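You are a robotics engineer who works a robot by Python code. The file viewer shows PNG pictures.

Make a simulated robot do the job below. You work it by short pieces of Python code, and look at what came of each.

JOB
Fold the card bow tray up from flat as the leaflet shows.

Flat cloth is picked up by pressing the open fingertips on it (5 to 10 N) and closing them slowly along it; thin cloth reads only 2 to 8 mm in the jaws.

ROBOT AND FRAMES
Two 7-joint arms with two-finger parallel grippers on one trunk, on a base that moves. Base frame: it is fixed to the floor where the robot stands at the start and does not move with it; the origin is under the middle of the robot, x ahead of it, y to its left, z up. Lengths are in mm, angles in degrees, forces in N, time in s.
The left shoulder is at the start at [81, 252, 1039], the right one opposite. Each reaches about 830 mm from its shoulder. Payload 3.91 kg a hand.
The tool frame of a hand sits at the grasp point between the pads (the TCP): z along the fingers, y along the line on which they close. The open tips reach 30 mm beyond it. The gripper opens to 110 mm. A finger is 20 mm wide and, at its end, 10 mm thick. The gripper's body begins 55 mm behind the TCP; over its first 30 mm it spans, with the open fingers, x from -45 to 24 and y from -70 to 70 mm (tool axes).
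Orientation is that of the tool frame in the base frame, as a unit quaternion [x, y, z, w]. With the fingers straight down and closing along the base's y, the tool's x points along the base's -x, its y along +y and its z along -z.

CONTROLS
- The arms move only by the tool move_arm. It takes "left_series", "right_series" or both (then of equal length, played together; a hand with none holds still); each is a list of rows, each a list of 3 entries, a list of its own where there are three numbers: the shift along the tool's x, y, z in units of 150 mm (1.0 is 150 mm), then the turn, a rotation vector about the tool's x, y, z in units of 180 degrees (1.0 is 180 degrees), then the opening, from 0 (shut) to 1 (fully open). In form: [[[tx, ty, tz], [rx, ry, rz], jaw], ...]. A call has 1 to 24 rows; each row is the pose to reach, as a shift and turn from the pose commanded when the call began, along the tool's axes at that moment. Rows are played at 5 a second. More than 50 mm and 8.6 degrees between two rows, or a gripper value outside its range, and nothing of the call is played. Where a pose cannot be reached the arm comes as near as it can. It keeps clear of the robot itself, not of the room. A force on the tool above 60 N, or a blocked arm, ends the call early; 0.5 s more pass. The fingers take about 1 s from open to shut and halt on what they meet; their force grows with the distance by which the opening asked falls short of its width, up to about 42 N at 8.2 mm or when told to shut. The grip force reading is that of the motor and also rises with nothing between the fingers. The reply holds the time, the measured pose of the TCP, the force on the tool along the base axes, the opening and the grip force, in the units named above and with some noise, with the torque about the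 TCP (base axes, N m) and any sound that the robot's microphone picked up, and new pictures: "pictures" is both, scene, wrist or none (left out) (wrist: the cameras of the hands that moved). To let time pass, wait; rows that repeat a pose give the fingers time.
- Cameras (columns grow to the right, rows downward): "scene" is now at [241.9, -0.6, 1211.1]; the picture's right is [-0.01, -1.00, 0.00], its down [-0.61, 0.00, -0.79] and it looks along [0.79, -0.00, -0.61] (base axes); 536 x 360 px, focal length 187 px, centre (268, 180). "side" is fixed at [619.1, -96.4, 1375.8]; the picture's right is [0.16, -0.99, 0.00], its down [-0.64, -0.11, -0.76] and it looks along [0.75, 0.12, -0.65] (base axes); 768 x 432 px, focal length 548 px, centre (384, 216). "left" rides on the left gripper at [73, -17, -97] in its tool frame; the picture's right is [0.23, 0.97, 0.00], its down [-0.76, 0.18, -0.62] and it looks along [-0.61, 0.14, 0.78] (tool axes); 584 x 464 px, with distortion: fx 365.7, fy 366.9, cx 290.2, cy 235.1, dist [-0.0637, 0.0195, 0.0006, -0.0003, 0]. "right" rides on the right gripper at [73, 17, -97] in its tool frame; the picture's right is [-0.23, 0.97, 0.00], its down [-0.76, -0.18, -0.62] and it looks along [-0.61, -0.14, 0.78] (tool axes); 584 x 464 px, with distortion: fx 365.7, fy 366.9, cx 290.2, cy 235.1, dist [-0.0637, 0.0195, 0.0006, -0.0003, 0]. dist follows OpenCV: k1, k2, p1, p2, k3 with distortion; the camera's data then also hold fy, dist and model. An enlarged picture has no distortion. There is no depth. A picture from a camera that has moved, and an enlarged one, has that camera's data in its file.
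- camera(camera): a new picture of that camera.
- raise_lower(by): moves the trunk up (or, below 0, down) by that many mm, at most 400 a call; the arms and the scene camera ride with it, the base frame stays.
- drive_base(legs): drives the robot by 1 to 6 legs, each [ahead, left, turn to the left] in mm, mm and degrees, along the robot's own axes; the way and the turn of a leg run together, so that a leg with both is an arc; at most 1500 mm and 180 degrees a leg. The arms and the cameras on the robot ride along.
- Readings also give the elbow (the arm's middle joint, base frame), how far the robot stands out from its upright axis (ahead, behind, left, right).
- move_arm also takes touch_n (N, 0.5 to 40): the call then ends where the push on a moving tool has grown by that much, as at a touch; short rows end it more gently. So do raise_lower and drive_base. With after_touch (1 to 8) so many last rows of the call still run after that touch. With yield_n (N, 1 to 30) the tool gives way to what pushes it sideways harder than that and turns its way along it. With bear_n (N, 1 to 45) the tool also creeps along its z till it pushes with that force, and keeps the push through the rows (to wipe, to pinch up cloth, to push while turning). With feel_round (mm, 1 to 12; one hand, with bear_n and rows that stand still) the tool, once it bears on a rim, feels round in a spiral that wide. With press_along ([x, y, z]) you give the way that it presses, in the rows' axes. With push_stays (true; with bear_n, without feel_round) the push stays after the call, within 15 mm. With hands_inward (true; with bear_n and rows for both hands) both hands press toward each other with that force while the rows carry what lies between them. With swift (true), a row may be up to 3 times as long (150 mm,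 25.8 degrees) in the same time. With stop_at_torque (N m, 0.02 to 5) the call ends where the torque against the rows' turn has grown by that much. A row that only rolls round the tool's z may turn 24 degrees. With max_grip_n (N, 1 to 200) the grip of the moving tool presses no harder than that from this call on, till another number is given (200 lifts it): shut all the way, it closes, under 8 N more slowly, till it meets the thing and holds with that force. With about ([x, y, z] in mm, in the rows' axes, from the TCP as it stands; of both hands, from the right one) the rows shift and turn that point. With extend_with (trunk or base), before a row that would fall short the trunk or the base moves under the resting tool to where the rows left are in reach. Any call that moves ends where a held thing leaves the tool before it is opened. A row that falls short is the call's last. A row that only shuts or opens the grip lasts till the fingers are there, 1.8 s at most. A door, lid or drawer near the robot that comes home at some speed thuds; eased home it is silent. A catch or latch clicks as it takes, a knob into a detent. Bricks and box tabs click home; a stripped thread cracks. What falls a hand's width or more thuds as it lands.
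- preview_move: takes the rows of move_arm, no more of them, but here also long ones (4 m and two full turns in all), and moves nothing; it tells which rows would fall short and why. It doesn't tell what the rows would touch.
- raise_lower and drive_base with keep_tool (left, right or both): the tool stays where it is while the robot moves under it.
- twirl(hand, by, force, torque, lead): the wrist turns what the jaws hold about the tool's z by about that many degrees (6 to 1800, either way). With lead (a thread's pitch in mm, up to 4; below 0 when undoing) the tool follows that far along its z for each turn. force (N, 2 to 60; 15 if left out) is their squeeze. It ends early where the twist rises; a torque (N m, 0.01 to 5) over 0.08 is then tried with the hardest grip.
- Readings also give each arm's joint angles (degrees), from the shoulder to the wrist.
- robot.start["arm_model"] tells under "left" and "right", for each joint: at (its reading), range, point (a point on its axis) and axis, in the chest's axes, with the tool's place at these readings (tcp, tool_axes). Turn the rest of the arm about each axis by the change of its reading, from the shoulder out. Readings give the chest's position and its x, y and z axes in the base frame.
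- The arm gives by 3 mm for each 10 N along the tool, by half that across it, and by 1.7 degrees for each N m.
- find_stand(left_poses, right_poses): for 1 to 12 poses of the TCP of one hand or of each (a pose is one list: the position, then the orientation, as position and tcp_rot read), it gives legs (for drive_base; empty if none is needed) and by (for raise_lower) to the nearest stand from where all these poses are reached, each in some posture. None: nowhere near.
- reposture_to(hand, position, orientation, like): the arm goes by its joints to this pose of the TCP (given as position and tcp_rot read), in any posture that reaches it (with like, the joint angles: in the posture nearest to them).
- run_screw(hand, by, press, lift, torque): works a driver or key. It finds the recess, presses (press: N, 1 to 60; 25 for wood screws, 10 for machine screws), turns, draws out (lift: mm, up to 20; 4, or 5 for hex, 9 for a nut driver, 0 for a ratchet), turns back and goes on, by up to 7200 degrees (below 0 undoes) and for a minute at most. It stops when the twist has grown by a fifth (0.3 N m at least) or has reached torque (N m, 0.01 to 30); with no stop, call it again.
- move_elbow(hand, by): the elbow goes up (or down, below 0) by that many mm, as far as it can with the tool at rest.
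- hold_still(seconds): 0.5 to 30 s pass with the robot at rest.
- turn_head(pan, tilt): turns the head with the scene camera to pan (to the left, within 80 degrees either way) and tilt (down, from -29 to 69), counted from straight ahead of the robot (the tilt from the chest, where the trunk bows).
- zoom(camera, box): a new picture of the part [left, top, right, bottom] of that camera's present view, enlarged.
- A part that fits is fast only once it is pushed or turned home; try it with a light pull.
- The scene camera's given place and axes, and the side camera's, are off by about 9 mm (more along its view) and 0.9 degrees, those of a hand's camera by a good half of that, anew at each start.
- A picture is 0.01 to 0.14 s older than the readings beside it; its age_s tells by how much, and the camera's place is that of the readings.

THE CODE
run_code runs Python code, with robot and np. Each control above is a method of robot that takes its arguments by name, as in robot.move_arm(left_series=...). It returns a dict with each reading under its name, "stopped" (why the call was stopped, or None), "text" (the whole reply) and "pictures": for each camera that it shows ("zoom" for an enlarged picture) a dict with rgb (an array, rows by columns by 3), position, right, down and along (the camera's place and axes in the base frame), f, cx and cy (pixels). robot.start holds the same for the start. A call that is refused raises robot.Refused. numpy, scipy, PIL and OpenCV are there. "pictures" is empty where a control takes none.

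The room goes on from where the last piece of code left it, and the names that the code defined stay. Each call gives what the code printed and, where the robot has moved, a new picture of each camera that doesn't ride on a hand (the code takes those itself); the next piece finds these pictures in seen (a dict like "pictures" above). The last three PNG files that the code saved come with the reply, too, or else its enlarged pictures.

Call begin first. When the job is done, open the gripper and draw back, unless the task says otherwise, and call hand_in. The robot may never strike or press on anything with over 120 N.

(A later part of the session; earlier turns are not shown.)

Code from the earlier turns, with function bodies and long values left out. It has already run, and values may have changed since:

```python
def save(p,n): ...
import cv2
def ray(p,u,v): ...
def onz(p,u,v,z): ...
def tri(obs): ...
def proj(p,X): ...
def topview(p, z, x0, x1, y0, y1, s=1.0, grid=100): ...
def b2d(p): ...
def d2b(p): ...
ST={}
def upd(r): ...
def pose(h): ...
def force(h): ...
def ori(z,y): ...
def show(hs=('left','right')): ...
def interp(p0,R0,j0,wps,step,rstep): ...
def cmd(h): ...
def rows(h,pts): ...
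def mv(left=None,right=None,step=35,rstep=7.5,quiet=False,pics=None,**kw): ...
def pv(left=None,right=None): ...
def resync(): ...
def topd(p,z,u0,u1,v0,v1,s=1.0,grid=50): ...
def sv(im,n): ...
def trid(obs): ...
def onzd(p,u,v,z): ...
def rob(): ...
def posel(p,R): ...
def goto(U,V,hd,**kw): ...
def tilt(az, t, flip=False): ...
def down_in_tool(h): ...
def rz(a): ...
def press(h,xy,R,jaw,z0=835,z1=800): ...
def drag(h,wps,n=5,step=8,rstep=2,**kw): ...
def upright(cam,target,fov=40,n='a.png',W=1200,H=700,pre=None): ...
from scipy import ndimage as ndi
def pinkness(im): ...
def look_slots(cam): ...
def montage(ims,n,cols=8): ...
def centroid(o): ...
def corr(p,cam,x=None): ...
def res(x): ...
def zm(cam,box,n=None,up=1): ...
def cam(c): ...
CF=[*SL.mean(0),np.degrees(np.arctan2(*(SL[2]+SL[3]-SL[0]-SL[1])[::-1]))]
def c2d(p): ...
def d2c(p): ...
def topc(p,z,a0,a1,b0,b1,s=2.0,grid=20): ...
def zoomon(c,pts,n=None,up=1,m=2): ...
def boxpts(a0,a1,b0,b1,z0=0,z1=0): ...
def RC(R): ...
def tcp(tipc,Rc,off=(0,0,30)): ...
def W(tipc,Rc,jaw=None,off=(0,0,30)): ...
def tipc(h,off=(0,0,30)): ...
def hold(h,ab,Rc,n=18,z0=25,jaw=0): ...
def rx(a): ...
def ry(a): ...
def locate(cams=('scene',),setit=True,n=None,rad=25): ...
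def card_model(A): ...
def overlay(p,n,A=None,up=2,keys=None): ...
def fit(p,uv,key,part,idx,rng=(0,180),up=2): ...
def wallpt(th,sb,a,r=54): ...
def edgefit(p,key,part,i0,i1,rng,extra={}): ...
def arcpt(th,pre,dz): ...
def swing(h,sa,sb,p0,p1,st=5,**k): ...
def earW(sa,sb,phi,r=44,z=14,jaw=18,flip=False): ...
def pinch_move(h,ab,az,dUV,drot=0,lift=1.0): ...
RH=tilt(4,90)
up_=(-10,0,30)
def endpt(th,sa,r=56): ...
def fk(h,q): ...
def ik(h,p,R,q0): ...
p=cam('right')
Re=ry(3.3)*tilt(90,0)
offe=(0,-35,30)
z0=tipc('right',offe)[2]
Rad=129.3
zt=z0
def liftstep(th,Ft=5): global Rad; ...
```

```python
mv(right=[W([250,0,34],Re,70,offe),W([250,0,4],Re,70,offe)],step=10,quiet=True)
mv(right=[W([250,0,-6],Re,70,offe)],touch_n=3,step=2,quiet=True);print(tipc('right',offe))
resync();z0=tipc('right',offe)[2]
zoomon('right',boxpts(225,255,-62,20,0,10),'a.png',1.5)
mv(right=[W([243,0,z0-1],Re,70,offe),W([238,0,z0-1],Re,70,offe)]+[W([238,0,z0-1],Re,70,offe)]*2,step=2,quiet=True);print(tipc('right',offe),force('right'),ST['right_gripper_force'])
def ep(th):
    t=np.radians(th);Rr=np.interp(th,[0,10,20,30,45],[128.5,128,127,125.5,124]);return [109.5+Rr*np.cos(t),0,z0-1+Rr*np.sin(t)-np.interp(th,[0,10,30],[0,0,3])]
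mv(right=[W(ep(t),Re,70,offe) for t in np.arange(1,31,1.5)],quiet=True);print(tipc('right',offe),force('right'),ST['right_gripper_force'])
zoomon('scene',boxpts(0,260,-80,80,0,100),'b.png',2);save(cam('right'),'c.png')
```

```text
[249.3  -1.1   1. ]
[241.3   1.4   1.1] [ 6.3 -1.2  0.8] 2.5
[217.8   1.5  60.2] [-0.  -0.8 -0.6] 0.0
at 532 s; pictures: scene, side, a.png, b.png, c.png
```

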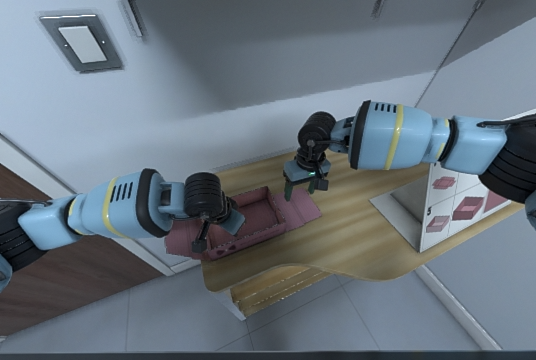

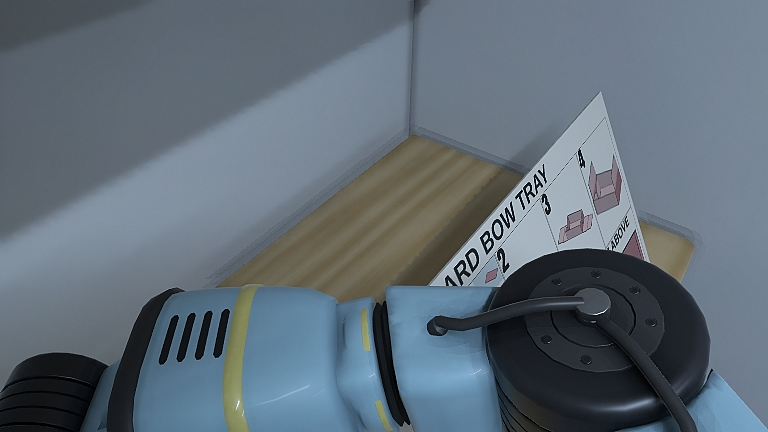

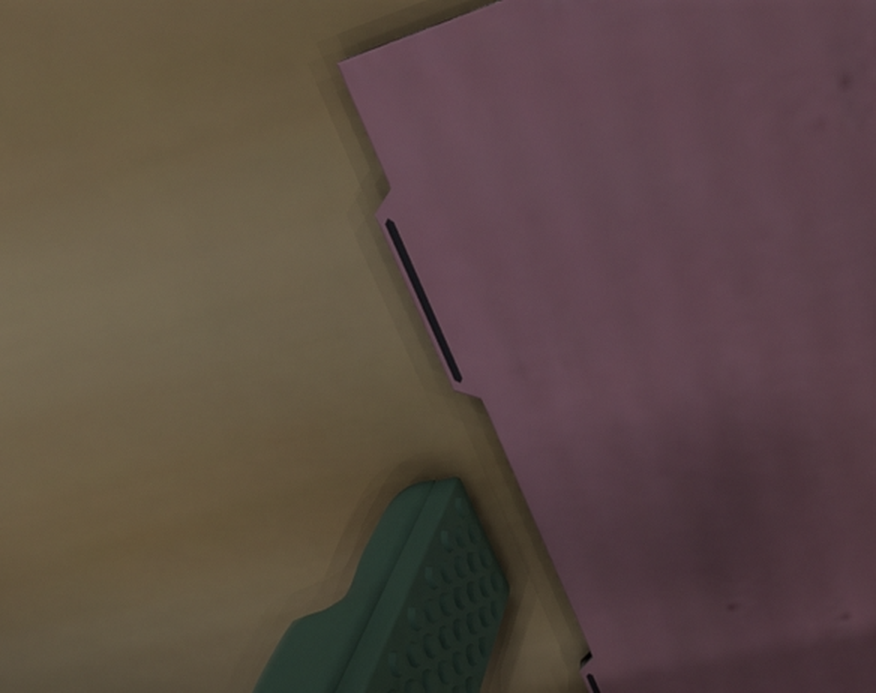

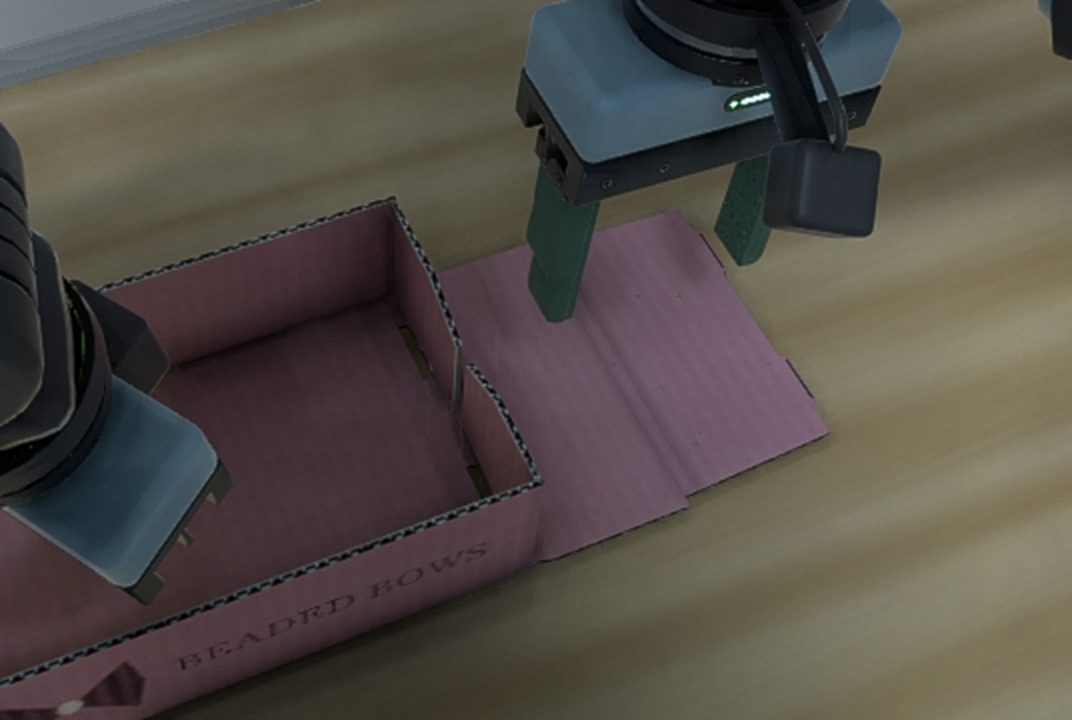

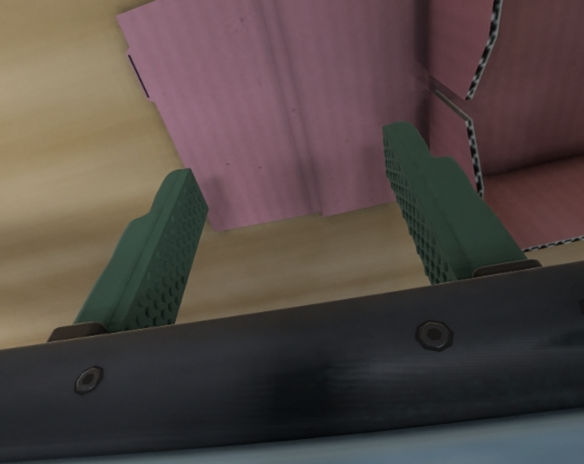

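```python
mv(right=[W([190,0,100],tilt(90,0),30),W([150,-40,100],tilt(0,0),26)],left=[W([-30,0,100],tilt(35,12)),W([-70,10,145],tilt(45,8)),([-110,-230,950],tilt(50,3))])
pinch_move('right',[0,-67.3],0,[4,0],-180,lift=20)
print(CF);CF[2]+=180;ANG={'N':90,'F':90,'eNL':90,'eNR':90,'eFL':90,'eFR':90,'R':59}
overlay(zoomon('scene',boxpts(-260,200,-80,80,0,110)),'a.png')
```

```text
left p [-107.9 -230.5  937.1] z [0.03, 0.03, -1.0] y [-0.77, 0.64, -0.0] F [ 0.1 -0.3  0.6] w 0.0 g 30.9 elb [-400. -352. 1107.] q [94, 70, -70, 124, -97, 92, -146]
right p [ 296.  -321.7  908.6] z [-0.0, -0.01, -1.0] y [0.0, 1.0, -0.01] F [-1.  -0.5 -0.3] w 26.0 g 0.0 elb [ 520. -528. 1160.] q [119, 24, -103, 100, -88, 78, -37]
   time: 535.1
   left joints allow a turn about the tool's z of: [20.0, -320.0]
   right joints allow a turn about the tool's z of: [210.0, -130.0]
right p [ 143.9 -350.3  854.8] z [-0.0, -0.0, -1.0] y [0.0, 1.0, -0.0] F [0.7 0.2 0. ] w 1.5 g 42.0 elb [ 419. -465. 1130.] q [114, 4, -106, 98, -94, 74, -17]
   time: 540.9
   right joints allow a turn about the tool's z of: [190.0, -150.0]
right p [ 147.4 -216.5  853.7] z [0.0, -0.0, -1.0] y [-0.0, -1.0, 0.0] F [ 0.6 -0.3 -0.5] w 1.5 g 42.3 elb [ 340. -446. 1113.] q [111, -9, -103, 58, -88, 77, 135]
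   time: 551.4
   right joints allow a turn about the tool's z of: [40.0, -300.0]
[np.float64(149.24596650765488), np.float64(-283.2579591947628), np.float64(-180.19728090943386)]
at 553 s; pictures: scene, side, a.png
```

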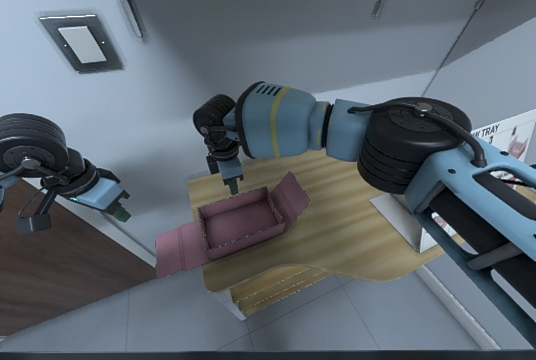

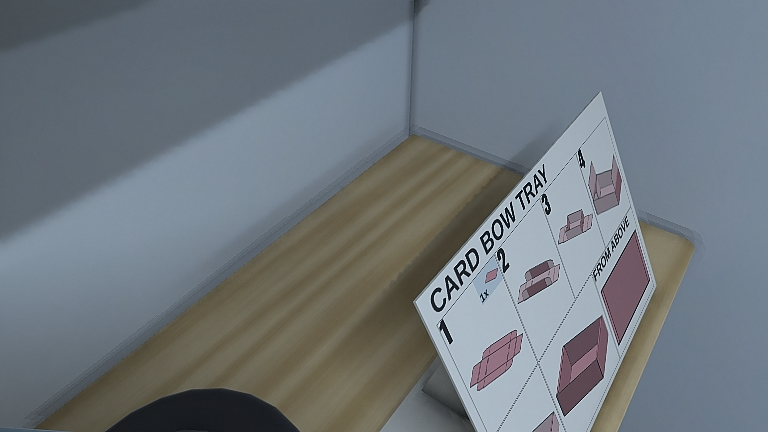

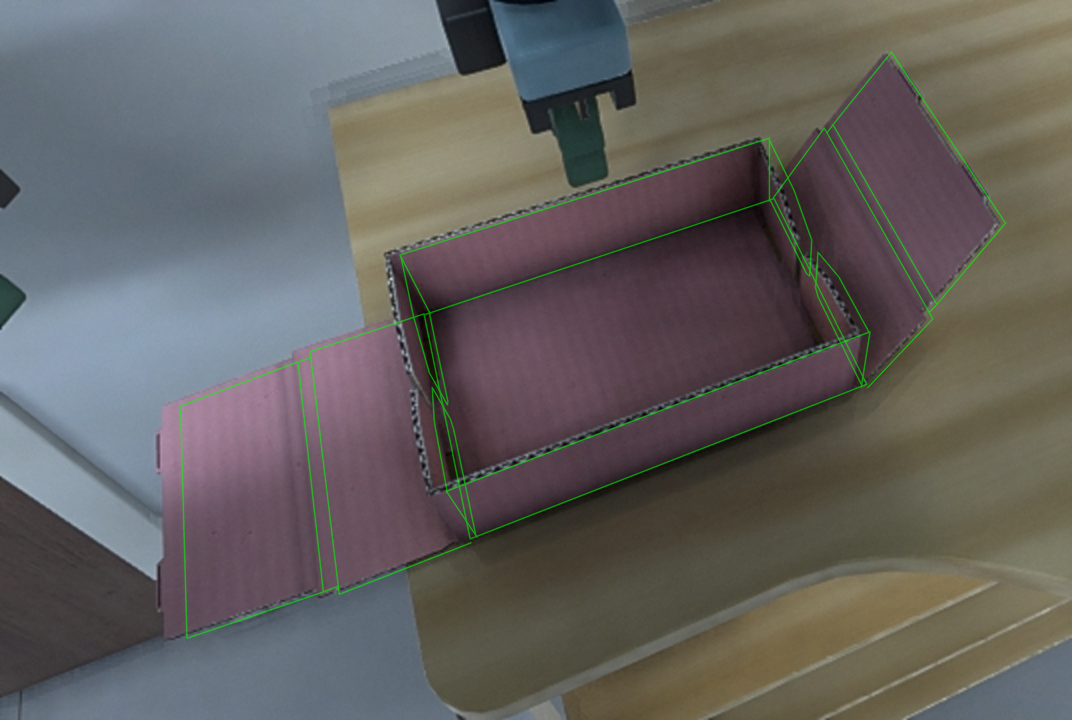

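```python
from scipy.optimize import minimize
def texmap(p,s):
    f=p['rgb'].astype(float);g=f.mean(2);m=cv2.GaussianBlur(g,(0,0),2.5)
    e=np.abs(g-m)/(m+20);sat=(f.max(2)-f.min(2))/(f.max(2)+15)
    return cv2.GaussianBlur(e*(sat<.3),(0,0),s)
def refine(ps,ears=('eNL','eNR','eFL','eFR'),rng=10):
    M=card_model(ANG);t=np.linspace(.02,.98,60)[:,None]
    S=[M[k][1]+t*(M[k][2]-M[k][1]) for k in 'NF']+[M[k][5]+t[::2]*(M[k][4]-M[k][5]) for k in ears]
    S=np.vstack(S)
    def sc(x,E):
        X=d2b(c2d(rz(x[2]/2).apply(S)+[x[0],x[1],0]))
        return -sum(np.minimum(ndi.map_coordinates(e,proj(p,X)[:,::-1].T,order=1),.3).mean() for p,e in zip(ps,E))
    E=[texmap(p,4) for p in ps]
    x=min(([a,b,c] for a in range(-rng,rng+1,2) for b in range(-rng,rng+1,2) for c in(-4,-2,0,2,4)),key=lambda x:sc(x,E))
    E=[texmap(p,2) for p in ps]
    r=minimize(sc,x,args=(E,),method='Nelder-Mead',options=dict(initial_simplex=np.array(x)+np.vstack([np.zeros(3),np.eye(3)])))
    print('shift',r.x[:2],'turn',round(r.x[2]/2,2),'score',round(r.fun,3))
    CF[:]=[*c2d([*r.x[:2],0])[:2],CF[2]+r.x[2]/2]
mv(right=[W([10,0,150],tilt(-170,0),110)],quiet=True)
p=cam('right');refine([p]);overlay(p,'a.png',up=1.5)
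overlay(zoomon('scene',boxpts(-260,200,-80,80,0,110)),'b.png');print(CF)
```

```text
shift [-2.4  1.8] turn -0.24 score -0.11
[np.float64(146.83597325759857), np.float64(-281.4361605871454), np.float64(-0.43745710442517616)]
at 555 s; pictures: scene, side, a.png, b.png
```

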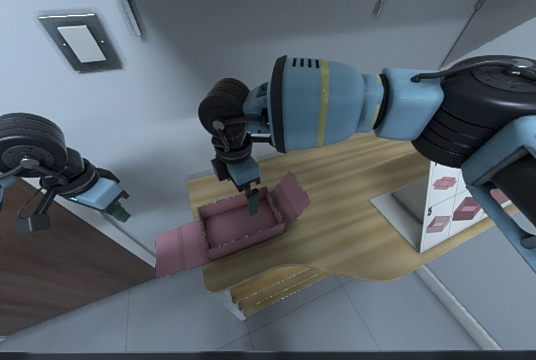

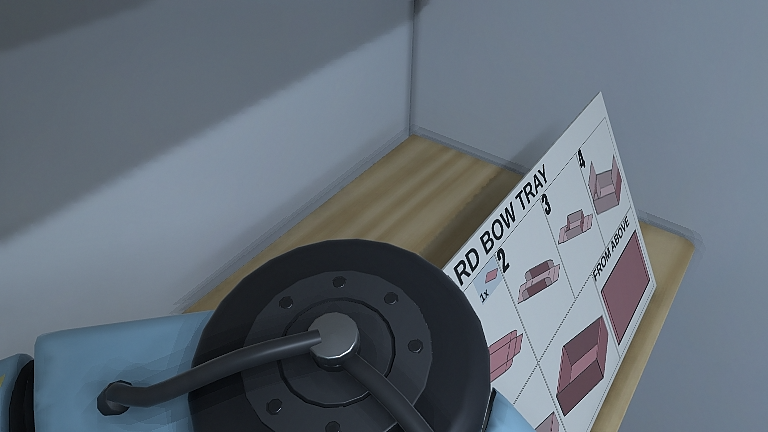

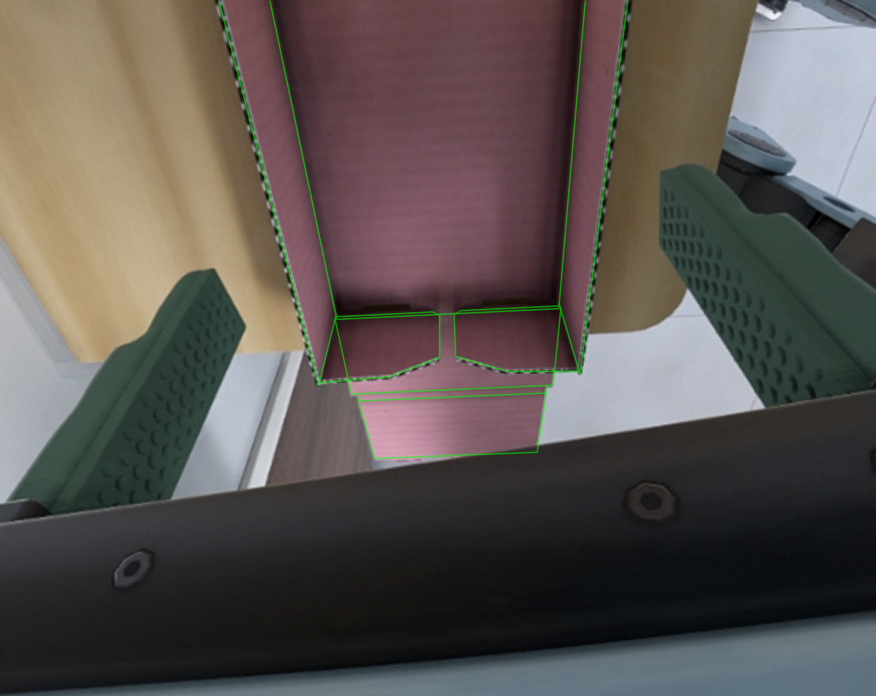

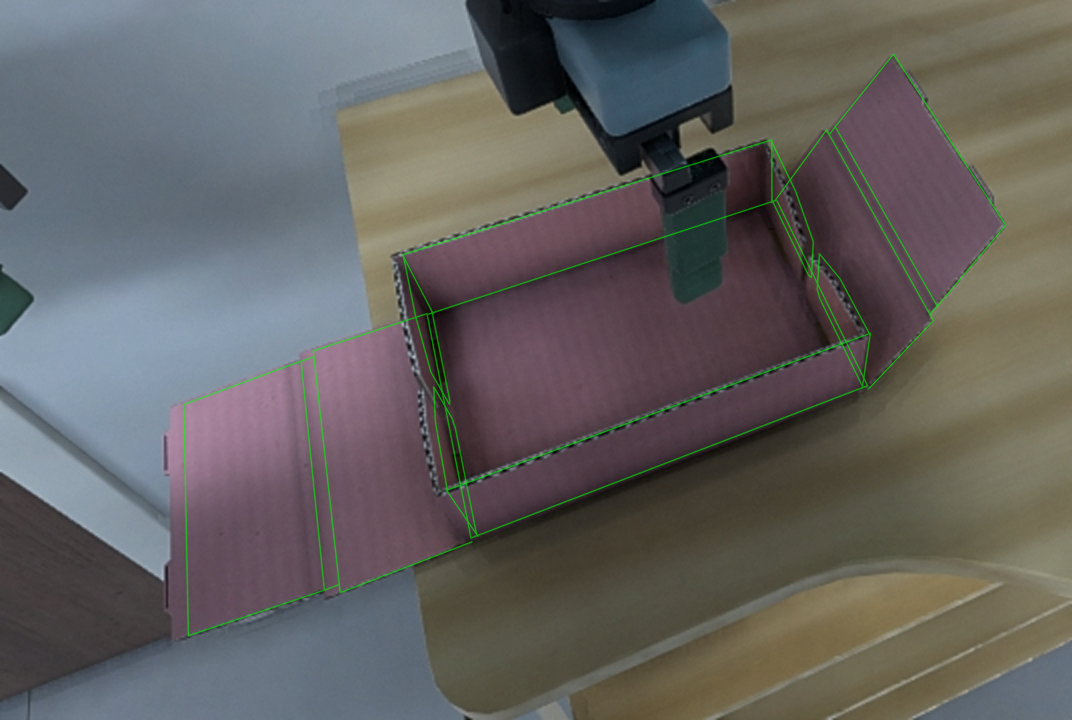

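```python
mv(right=[W([40,0,130],tilt(-176,8),0)]*3,quiet=True)
hold('right',[42,0],tilt(-176,8),n=26,z0=18)
w=[W([-280,30,80],tilt(35,20),0,up_),W([-305,20,30],tilt(20,55),0,up_),W([-305,0,-14],RH,0,up_)]
for x in w: r=mv(left=[x],step=25)
r=mv(left=[W([-205,0,-14],RH,0,up_)],step=20,quiet=True)
zoomon('scene',boxpts(-380,200,-80,80,0,100),'a.png',2);
```

```text
touch [41.2 -0.1  4.6] True
right p [ 192.1 -281.5  813.8] z [-0.14, -0.01, -0.99] y [0.06, -1.0, 0.0] F [ 2.9 -4.9 26. ] w 0.2 g 28.6 elb [ 437. -477. 1089.] q [107, 8, -104, 81, -91, 68, 138]
   time: 560.2
   right joints allow a turn about the tool's z of: [30.0, -310.0]
left p [-147.1 -260.4  884.3] z [0.28, 0.2, -0.94] y [-0.57, 0.82, -0.0] F [-0.4 -0.4 -0.2] w 0.0 g 30.7 elb [-468. -437. 1134.] q [81, 89, -74, 134, -108, 58, -166]
   time: 562.2
   left joints allow a turn about the tool's z of: [0.0, -330.0]
left p [-187.4 -268.2  816.4] z [0.77, 0.27, -0.57] y [-0.33, 0.94, 0.0] F [-0.3  0.8  0.8] w 0.0 g 30.5 elb [-459. -422. 1189.] q [0, 103, -33, 117, -133, -23, -166]
   time: 565.6
   left joints allow a turn about the tool's z of: [30.0, -360.0]
left p [-186.6 -279.3  754.8] z [1.0, 0.06, 0.0] y [-0.06, 1.0, 0.0] F [-0.5  0.3 -0.5] w 0.0 g 31.1 elb [-440. -441. 1015.] q [37, 71, -68, 78, -165, -71, -152]
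   time: 567.6
   left joints allow a turn about the tool's z of: [20.0, -340.0]
at 569 s; pictures: scene, side, a.png
```

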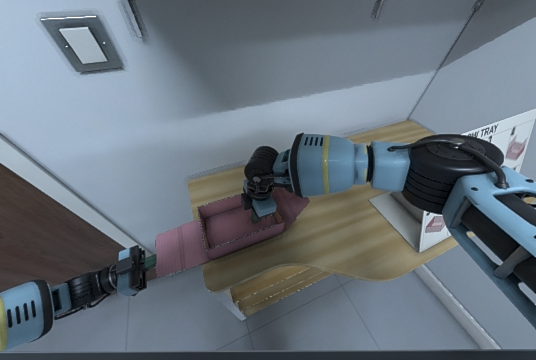

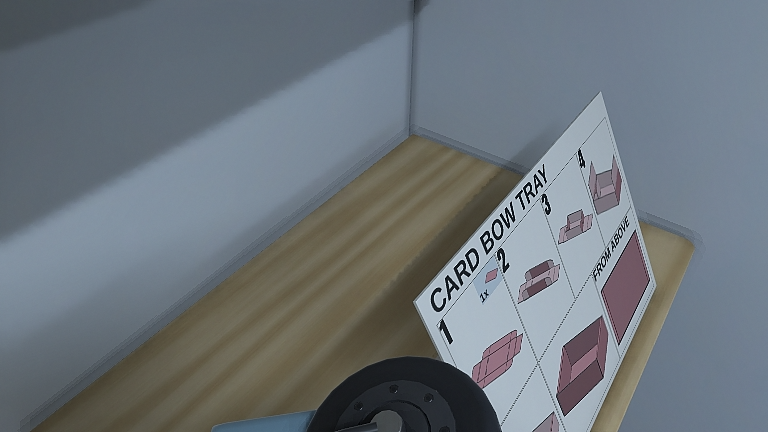

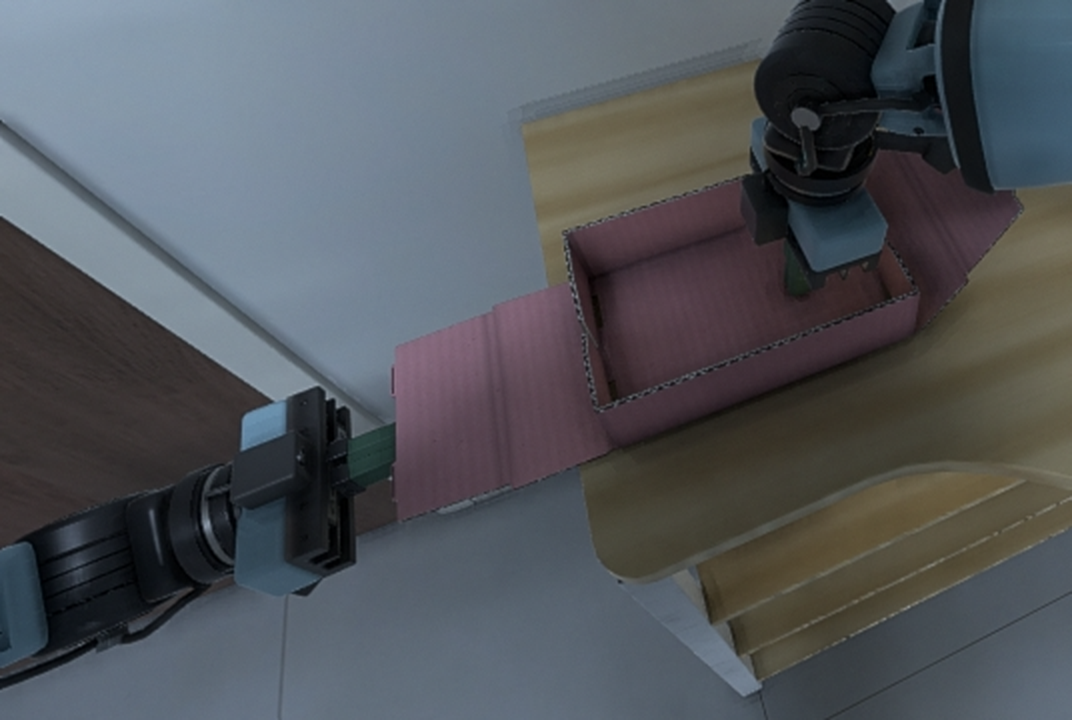

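```python
r=mv(left=[W([-174,0,-12],RH,0,up_)],step=5,touch_n=4,quiet=True);assert not r['stopped']
mv(left=[W([-174,0,0],RH,0,up_)]+[W(endpt(t,-1,np.interp(t,[0,25],[64,56])),RH,0,up_) for t in np.arange(3,46,3)],step=5)
for t0,t1 in((48,72),(75,84),(86,90),(91,93)):
    mv(left=[W(endpt(t,-1),RH,0,up_) for t in np.linspace(t0,t1,int((t1-t0)/2.5)+2)]+[W(endpt(t1,-1),RH,0,up_)]*2,quiet=True);print(t1,tipc('left',up_),force('left'))
    if np.linalg.norm(force('left'))>9: break
ANG['L']=90
overlay(zoomon('scene',boxpts(-200,200,-80,80,0,130)),'a.png')
```

```text
left p [ -32.8 -281.1  806.6] z [1.0, 0.06, -0.0] y [-0.06, 1.0, -0.0] F [-0.9 -0.1 -1.2] w 0.0 g 31.1 elb [-421. -420. 1005.] q [46, 67, -69, 100, -164, -43, -151]
   time: 574.6
   left joints allow a turn about the tool's z of: [20.0, -350.0]
72 [-126.8    1.9   52.7] [-1.9  1.4 -0.8]
84 [-116.2    1.    54.8] [-2.7 -0.6 -2.5]
90 [-111.5    2.7   56.8] [-3.7  0.3  0.7]
93 [-111.3    2.6   56.8] [-11.1  -1.4   2.3]
at 581 s; pictures: scene, side, a.png
```

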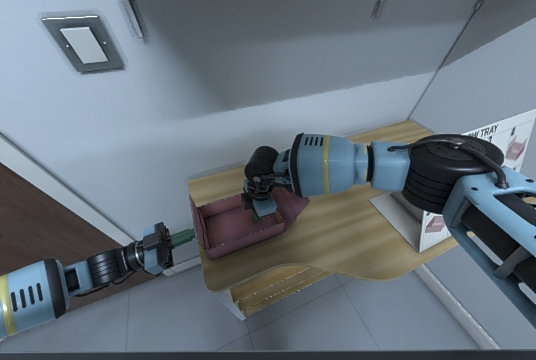

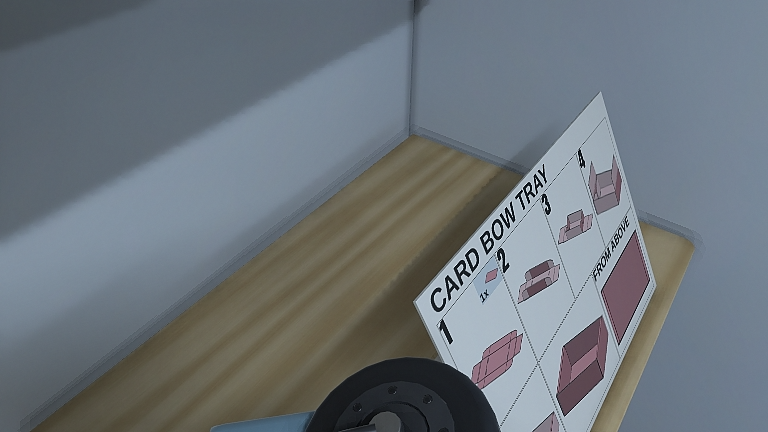

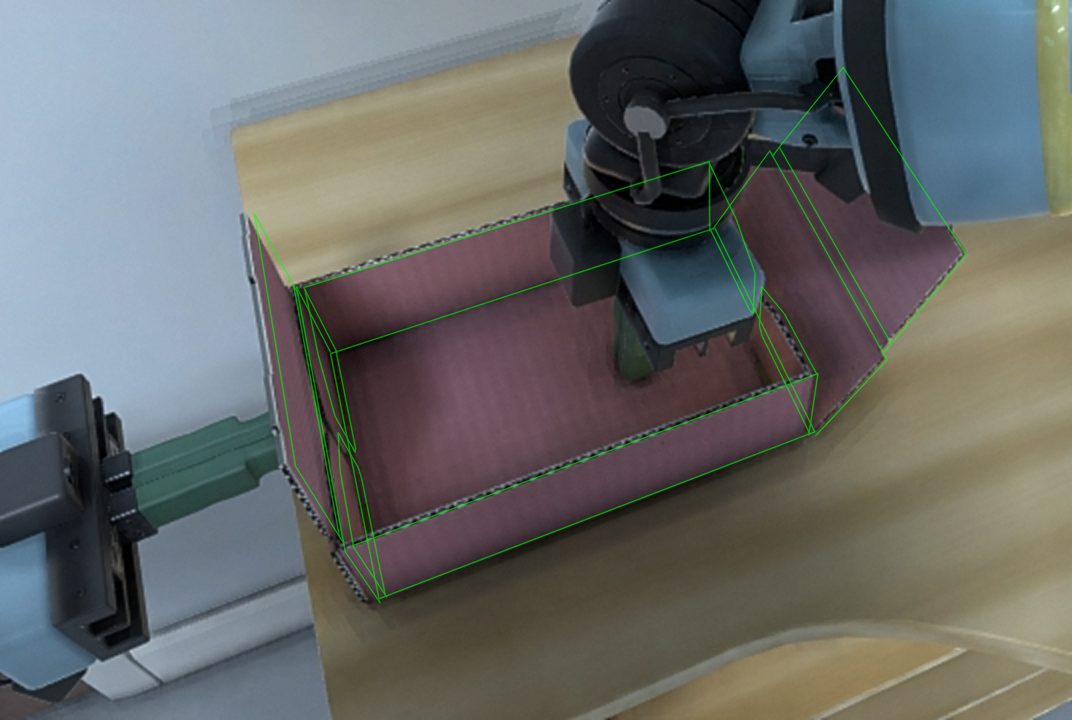

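```python
lo_=(10,0,30)
def flappt(psi,sa,s=45,b=0):
    phi=np.radians((90-psi)/2);t=np.radians(psi)
    x=7*np.sin(phi)+s*np.cos(t)-1.3*np.sin(t);z=65.3+7*np.cos(phi)+s*np.sin(t)+1.3*np.cos(t)
    return [sa*(109.5-x),b,z]
mv(left=[W(endpt(t,-1),RH,0,up_) for t in np.arange(88,45,-4)]+[W([-195,0,75],RH,0,lo_),W([-195,0,90],RH,0,lo_)],step=10,quiet=True)
print(tipc('left',lo_),force('left'))
mv(left=[W(endpt(t,-1,116),RH,0,lo_) for t in np.arange(50,91,2.5)],step=10);print(tipc('left',lo_))
def rollW(psi): 
    tl=np.clip(psi+15,12,90);return W(flappt(psi,-1),tilt(np.interp(tl,[12,90],[12,4]),tl),0,lo_)
for p0,p1 in((87,65),(62,45)):
    mv(left=[rollW(t) for t in np.linspace(p0,p1,8)]);print(p1,tipc('left',lo_))
ANG.update(L=90,L1=22.5,L2=22.5)
overlay(zoomon('scene',boxpts(-200,100,-80,80,0,130)),'a.png')
```

```text
[-195.7    0.5   87.1] [ 0.3 -0.3  0.2]
left p [   7.3 -280.4  906.8] z [1.0, 0.06, -0.0] y [-0.06, 1.0, 0.0] F [-0.4 -0.2  0.7] w 0.0 g 30.8 elb [-437. -411. 1044.] q [54, 73, -66, 118, -160, -28, -147]
   time: 589.2
   left joints allow a turn about the tool's z of: [20.0, -350.0]
[-109.6    2.1  116.8]
left p [  28.7 -281.6  906.3] z [0.98, 0.08, -0.17] y [-0.08, 1.0, 0.0] F [-1.7  1.5  0.3] w 0.0 g 30.7 elb [-424. -391. 1064.] q [70, 73, -79, 123, -164, -14, -140]
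   time: 591.2
   left joints allow a turn about the tool's z of: [30.0, -350.0]
65 [-90.3   1.4 111.3]
left p [  49.8 -282.3  905.9] z [0.86, 0.1, -0.5] y [-0.12, 0.99, -0.0] F [-2.1  0.7  1. ] w 0.0 g 31.1 elb [-386. -333. 1143.] q [122, 66, -127, 130, -155, 7, -132]
   time: 593.2
   left joints allow a turn about the tool's z of: [50.0, -360.0]
45 [-76.3   1.  102.2]
at 593 s; pictures: scene, side, a.png
```

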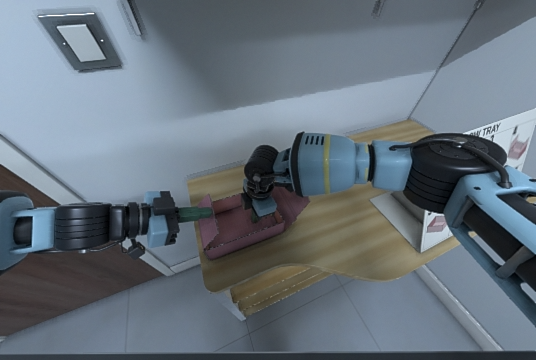

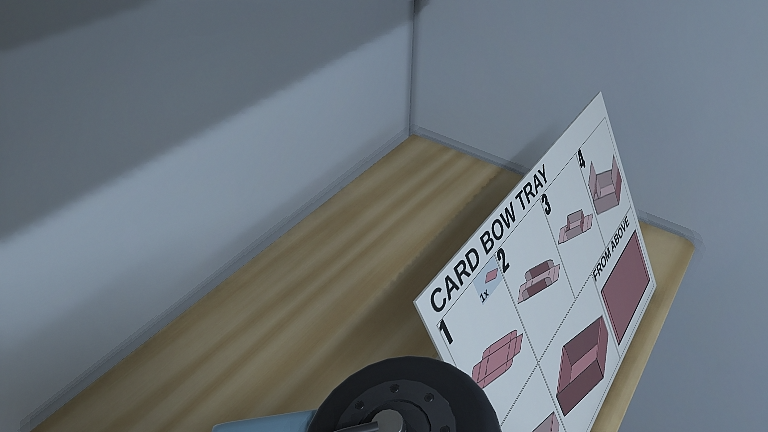

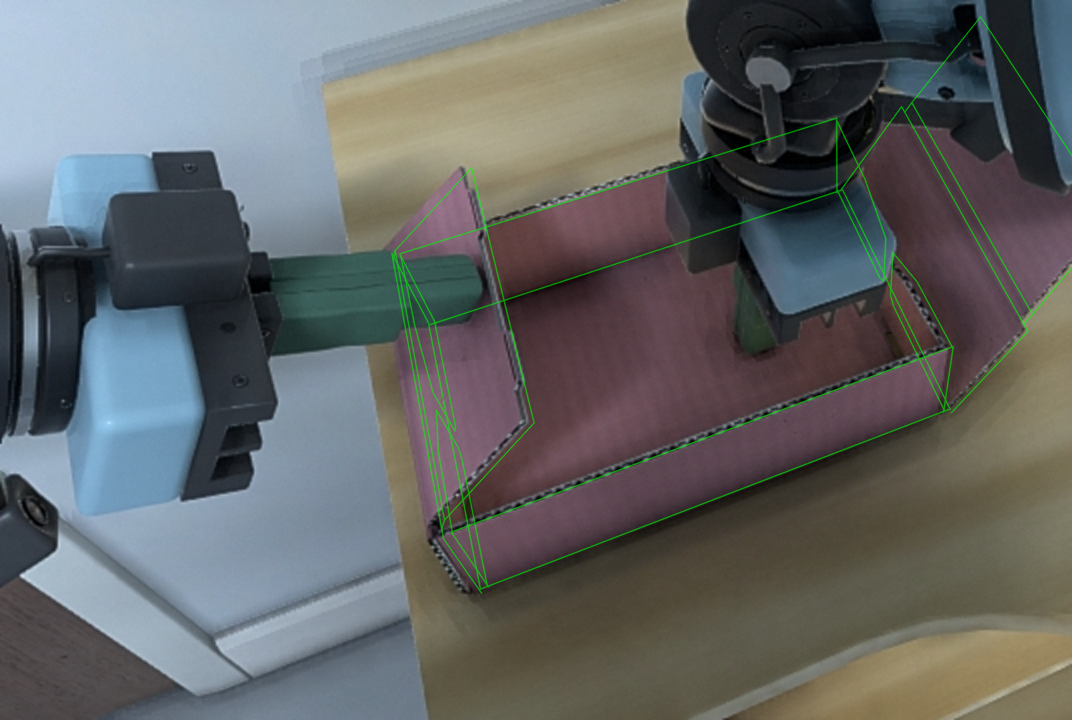

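```python
for p0,p1 in((42,20),(17,5),(2,-12)):
    mv(left=[rollW(t) for t in np.linspace(p0,p1,8)]);print(p1,tipc('left',lo_))
ANG.update(L=90,L1=51,L2=51)
overlay(zoomon('scene',boxpts(-200,100,-80,80,0,130)),'a.png');overlay(cam('left'),'b.png',up=1.5);overlay(cam('right'),'c.png',up=1.5)
```

```text
left p [  75.1 -281.6  896.2] z [0.56, 0.09, -0.82] y [-0.16, 0.99, 0.0] F [ 0.4 -0.5  3. ] w 0.0 g 30.8 elb [-297. -286. 1206.] q [135, 48, -132, 128, -118, 28, -146]
   time: 595.3
   left joints allow a turn about the tool's z of: [40.0, -340.0]
20 [-62.9   0.8  85.9]
left p [  86.3 -281.   886.7] z [0.34, 0.07, -0.94] y [-0.19, 0.98, 0.0] F [1.3 0.9 1.2] w 0.0 g 31.6 elb [-243. -271. 1224.] q [137, 37, -130, 122, -101, 41, -151]
   time: 597.6
   left joints allow a turn about the tool's z of: [20.0, -330.0]
5 [-59.5   0.3  75.1]
left p [  90.2 -278.8  872.2] z [0.21, 0.04, -0.98] y [-0.2, 0.98, -0.0] F [ 0.3 -0.6  2.1] w 0.0 g 31.1 elb [-216. -264. 1210.] q [133, 33, -127, 117, -95, 48, -154]
   time: 599.4
   left joints allow a turn about the tool's z of: [10.0, -330.0]
-12 [-60.    1.3  60.8]
at 599 s; pictures: scene, side, a.png, b.png, c.png
```

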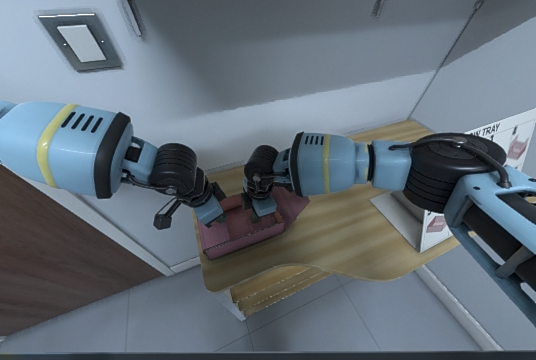

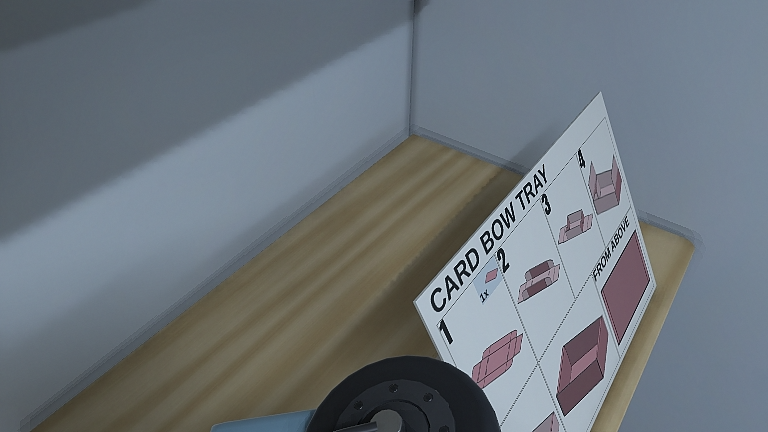

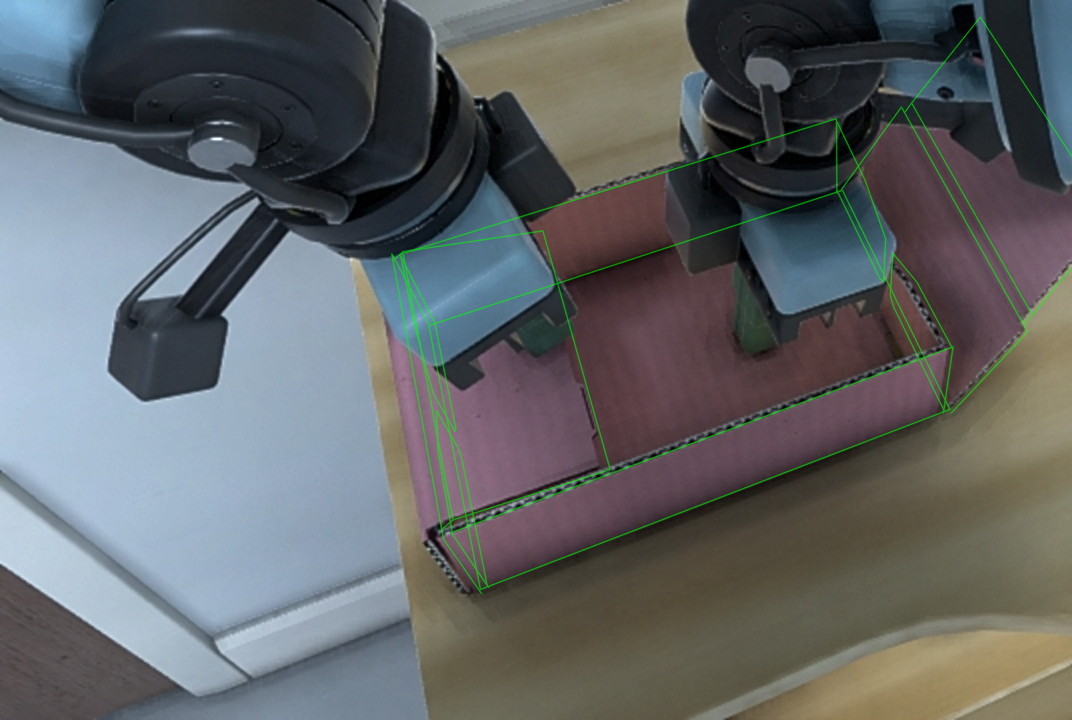

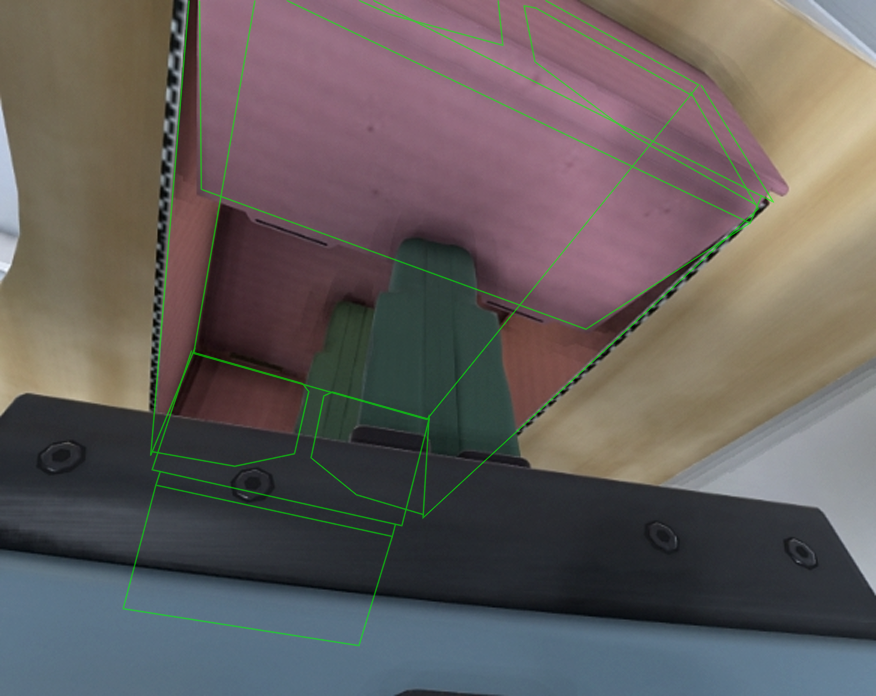

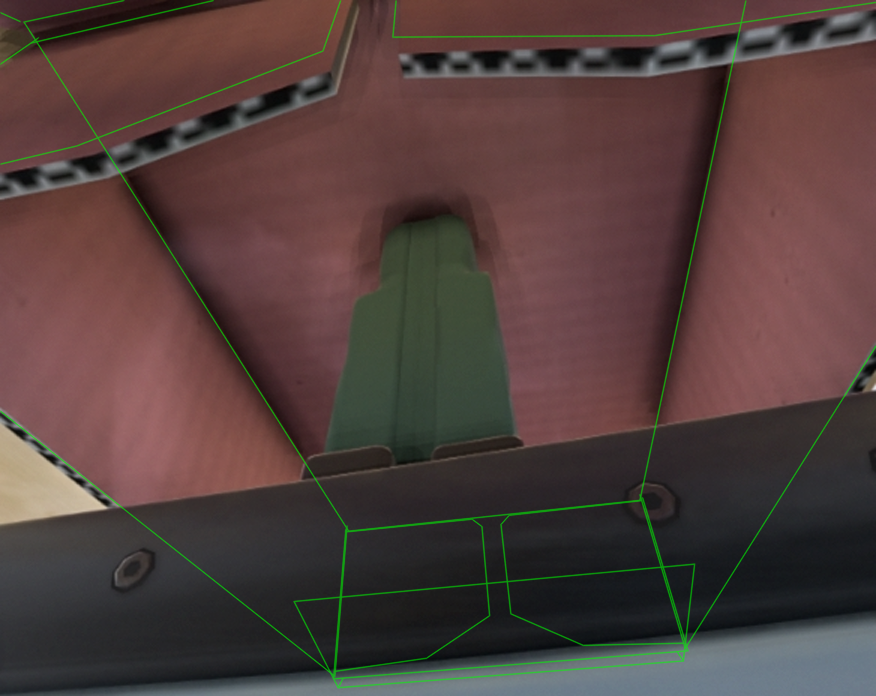

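```python
def rollW2(psi,dx):
    q=flappt(psi,-1);q[0]+=dx;return W(q,tilt(12,12),0,lo_)
for p0,p1 in((-14,-28),(-30,-42)):
    mv(left=[rollW2(t,np.interp(t,[-30,-12],[3,0])) for t in np.linspace(p0,p1,8)]);print(p1,tipc('left',lo_))
ANG.update(L=90,L1=66,L2=66);overlay(cam('left'),'a.png',up=1.5)
mv(left=[rollW2(t,2) for t in np.linspace(-40,40,17)]+[W([-80,0,135],tilt(20,12),0,lo_),W([-110,-20,150],tilt(90,0),110)],step=15)
ANG.update(L=60,L1=40,L2=40)
overlay(zoomon('scene',boxpts(-200,100,-80,80,0,130)),'b.png');overlay(cam('left'),'c.png',up=1.5)
```

```text
left p [  90.2 -277.4  859.8] z [0.21, 0.04, -0.98] y [-0.2, 0.98, -0.0] F [-0.8  0.4  2.4] w 0.0 g 30.6 elb [-213. -261. 1202.] q [131, 33, -127, 116, -97, 48, -154]
   time: 601.3
   left joints allow a turn about the tool's z of: [20.0, -330.0]
-28 [-60.    2.8  48.4]
left p [  84.2 -280.6  850.2] z [0.21, 0.04, -0.98] y [-0.2, 0.98, -0.0] F [-0.2  0.2  2.1] w 0.0 g 30.7 elb [-214. -261. 1198.] q [130, 33, -128, 116, -98, 47, -153]
   time: 603.4
   left joints allow a turn about the tool's z of: [20.0, -330.0]
-42 [-65.9  -0.4  38.8]
left p [  38.3 -299.7  957.7] z [-0.0, -0.0, -1.0] y [-1.0, 0.01, 0.0] F [ 0.5 -0.8  0.6] w 110.2 g 0.1 elb [-250. -286. 1259.] q [145, 38, -122, 123, -77, 68, -82]
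   time: 610.5
   left joints allow a turn about the tool's z of: [90.0, -260.0]
at 610 s; pictures: scene, side, a.png, b.png, c.png
```

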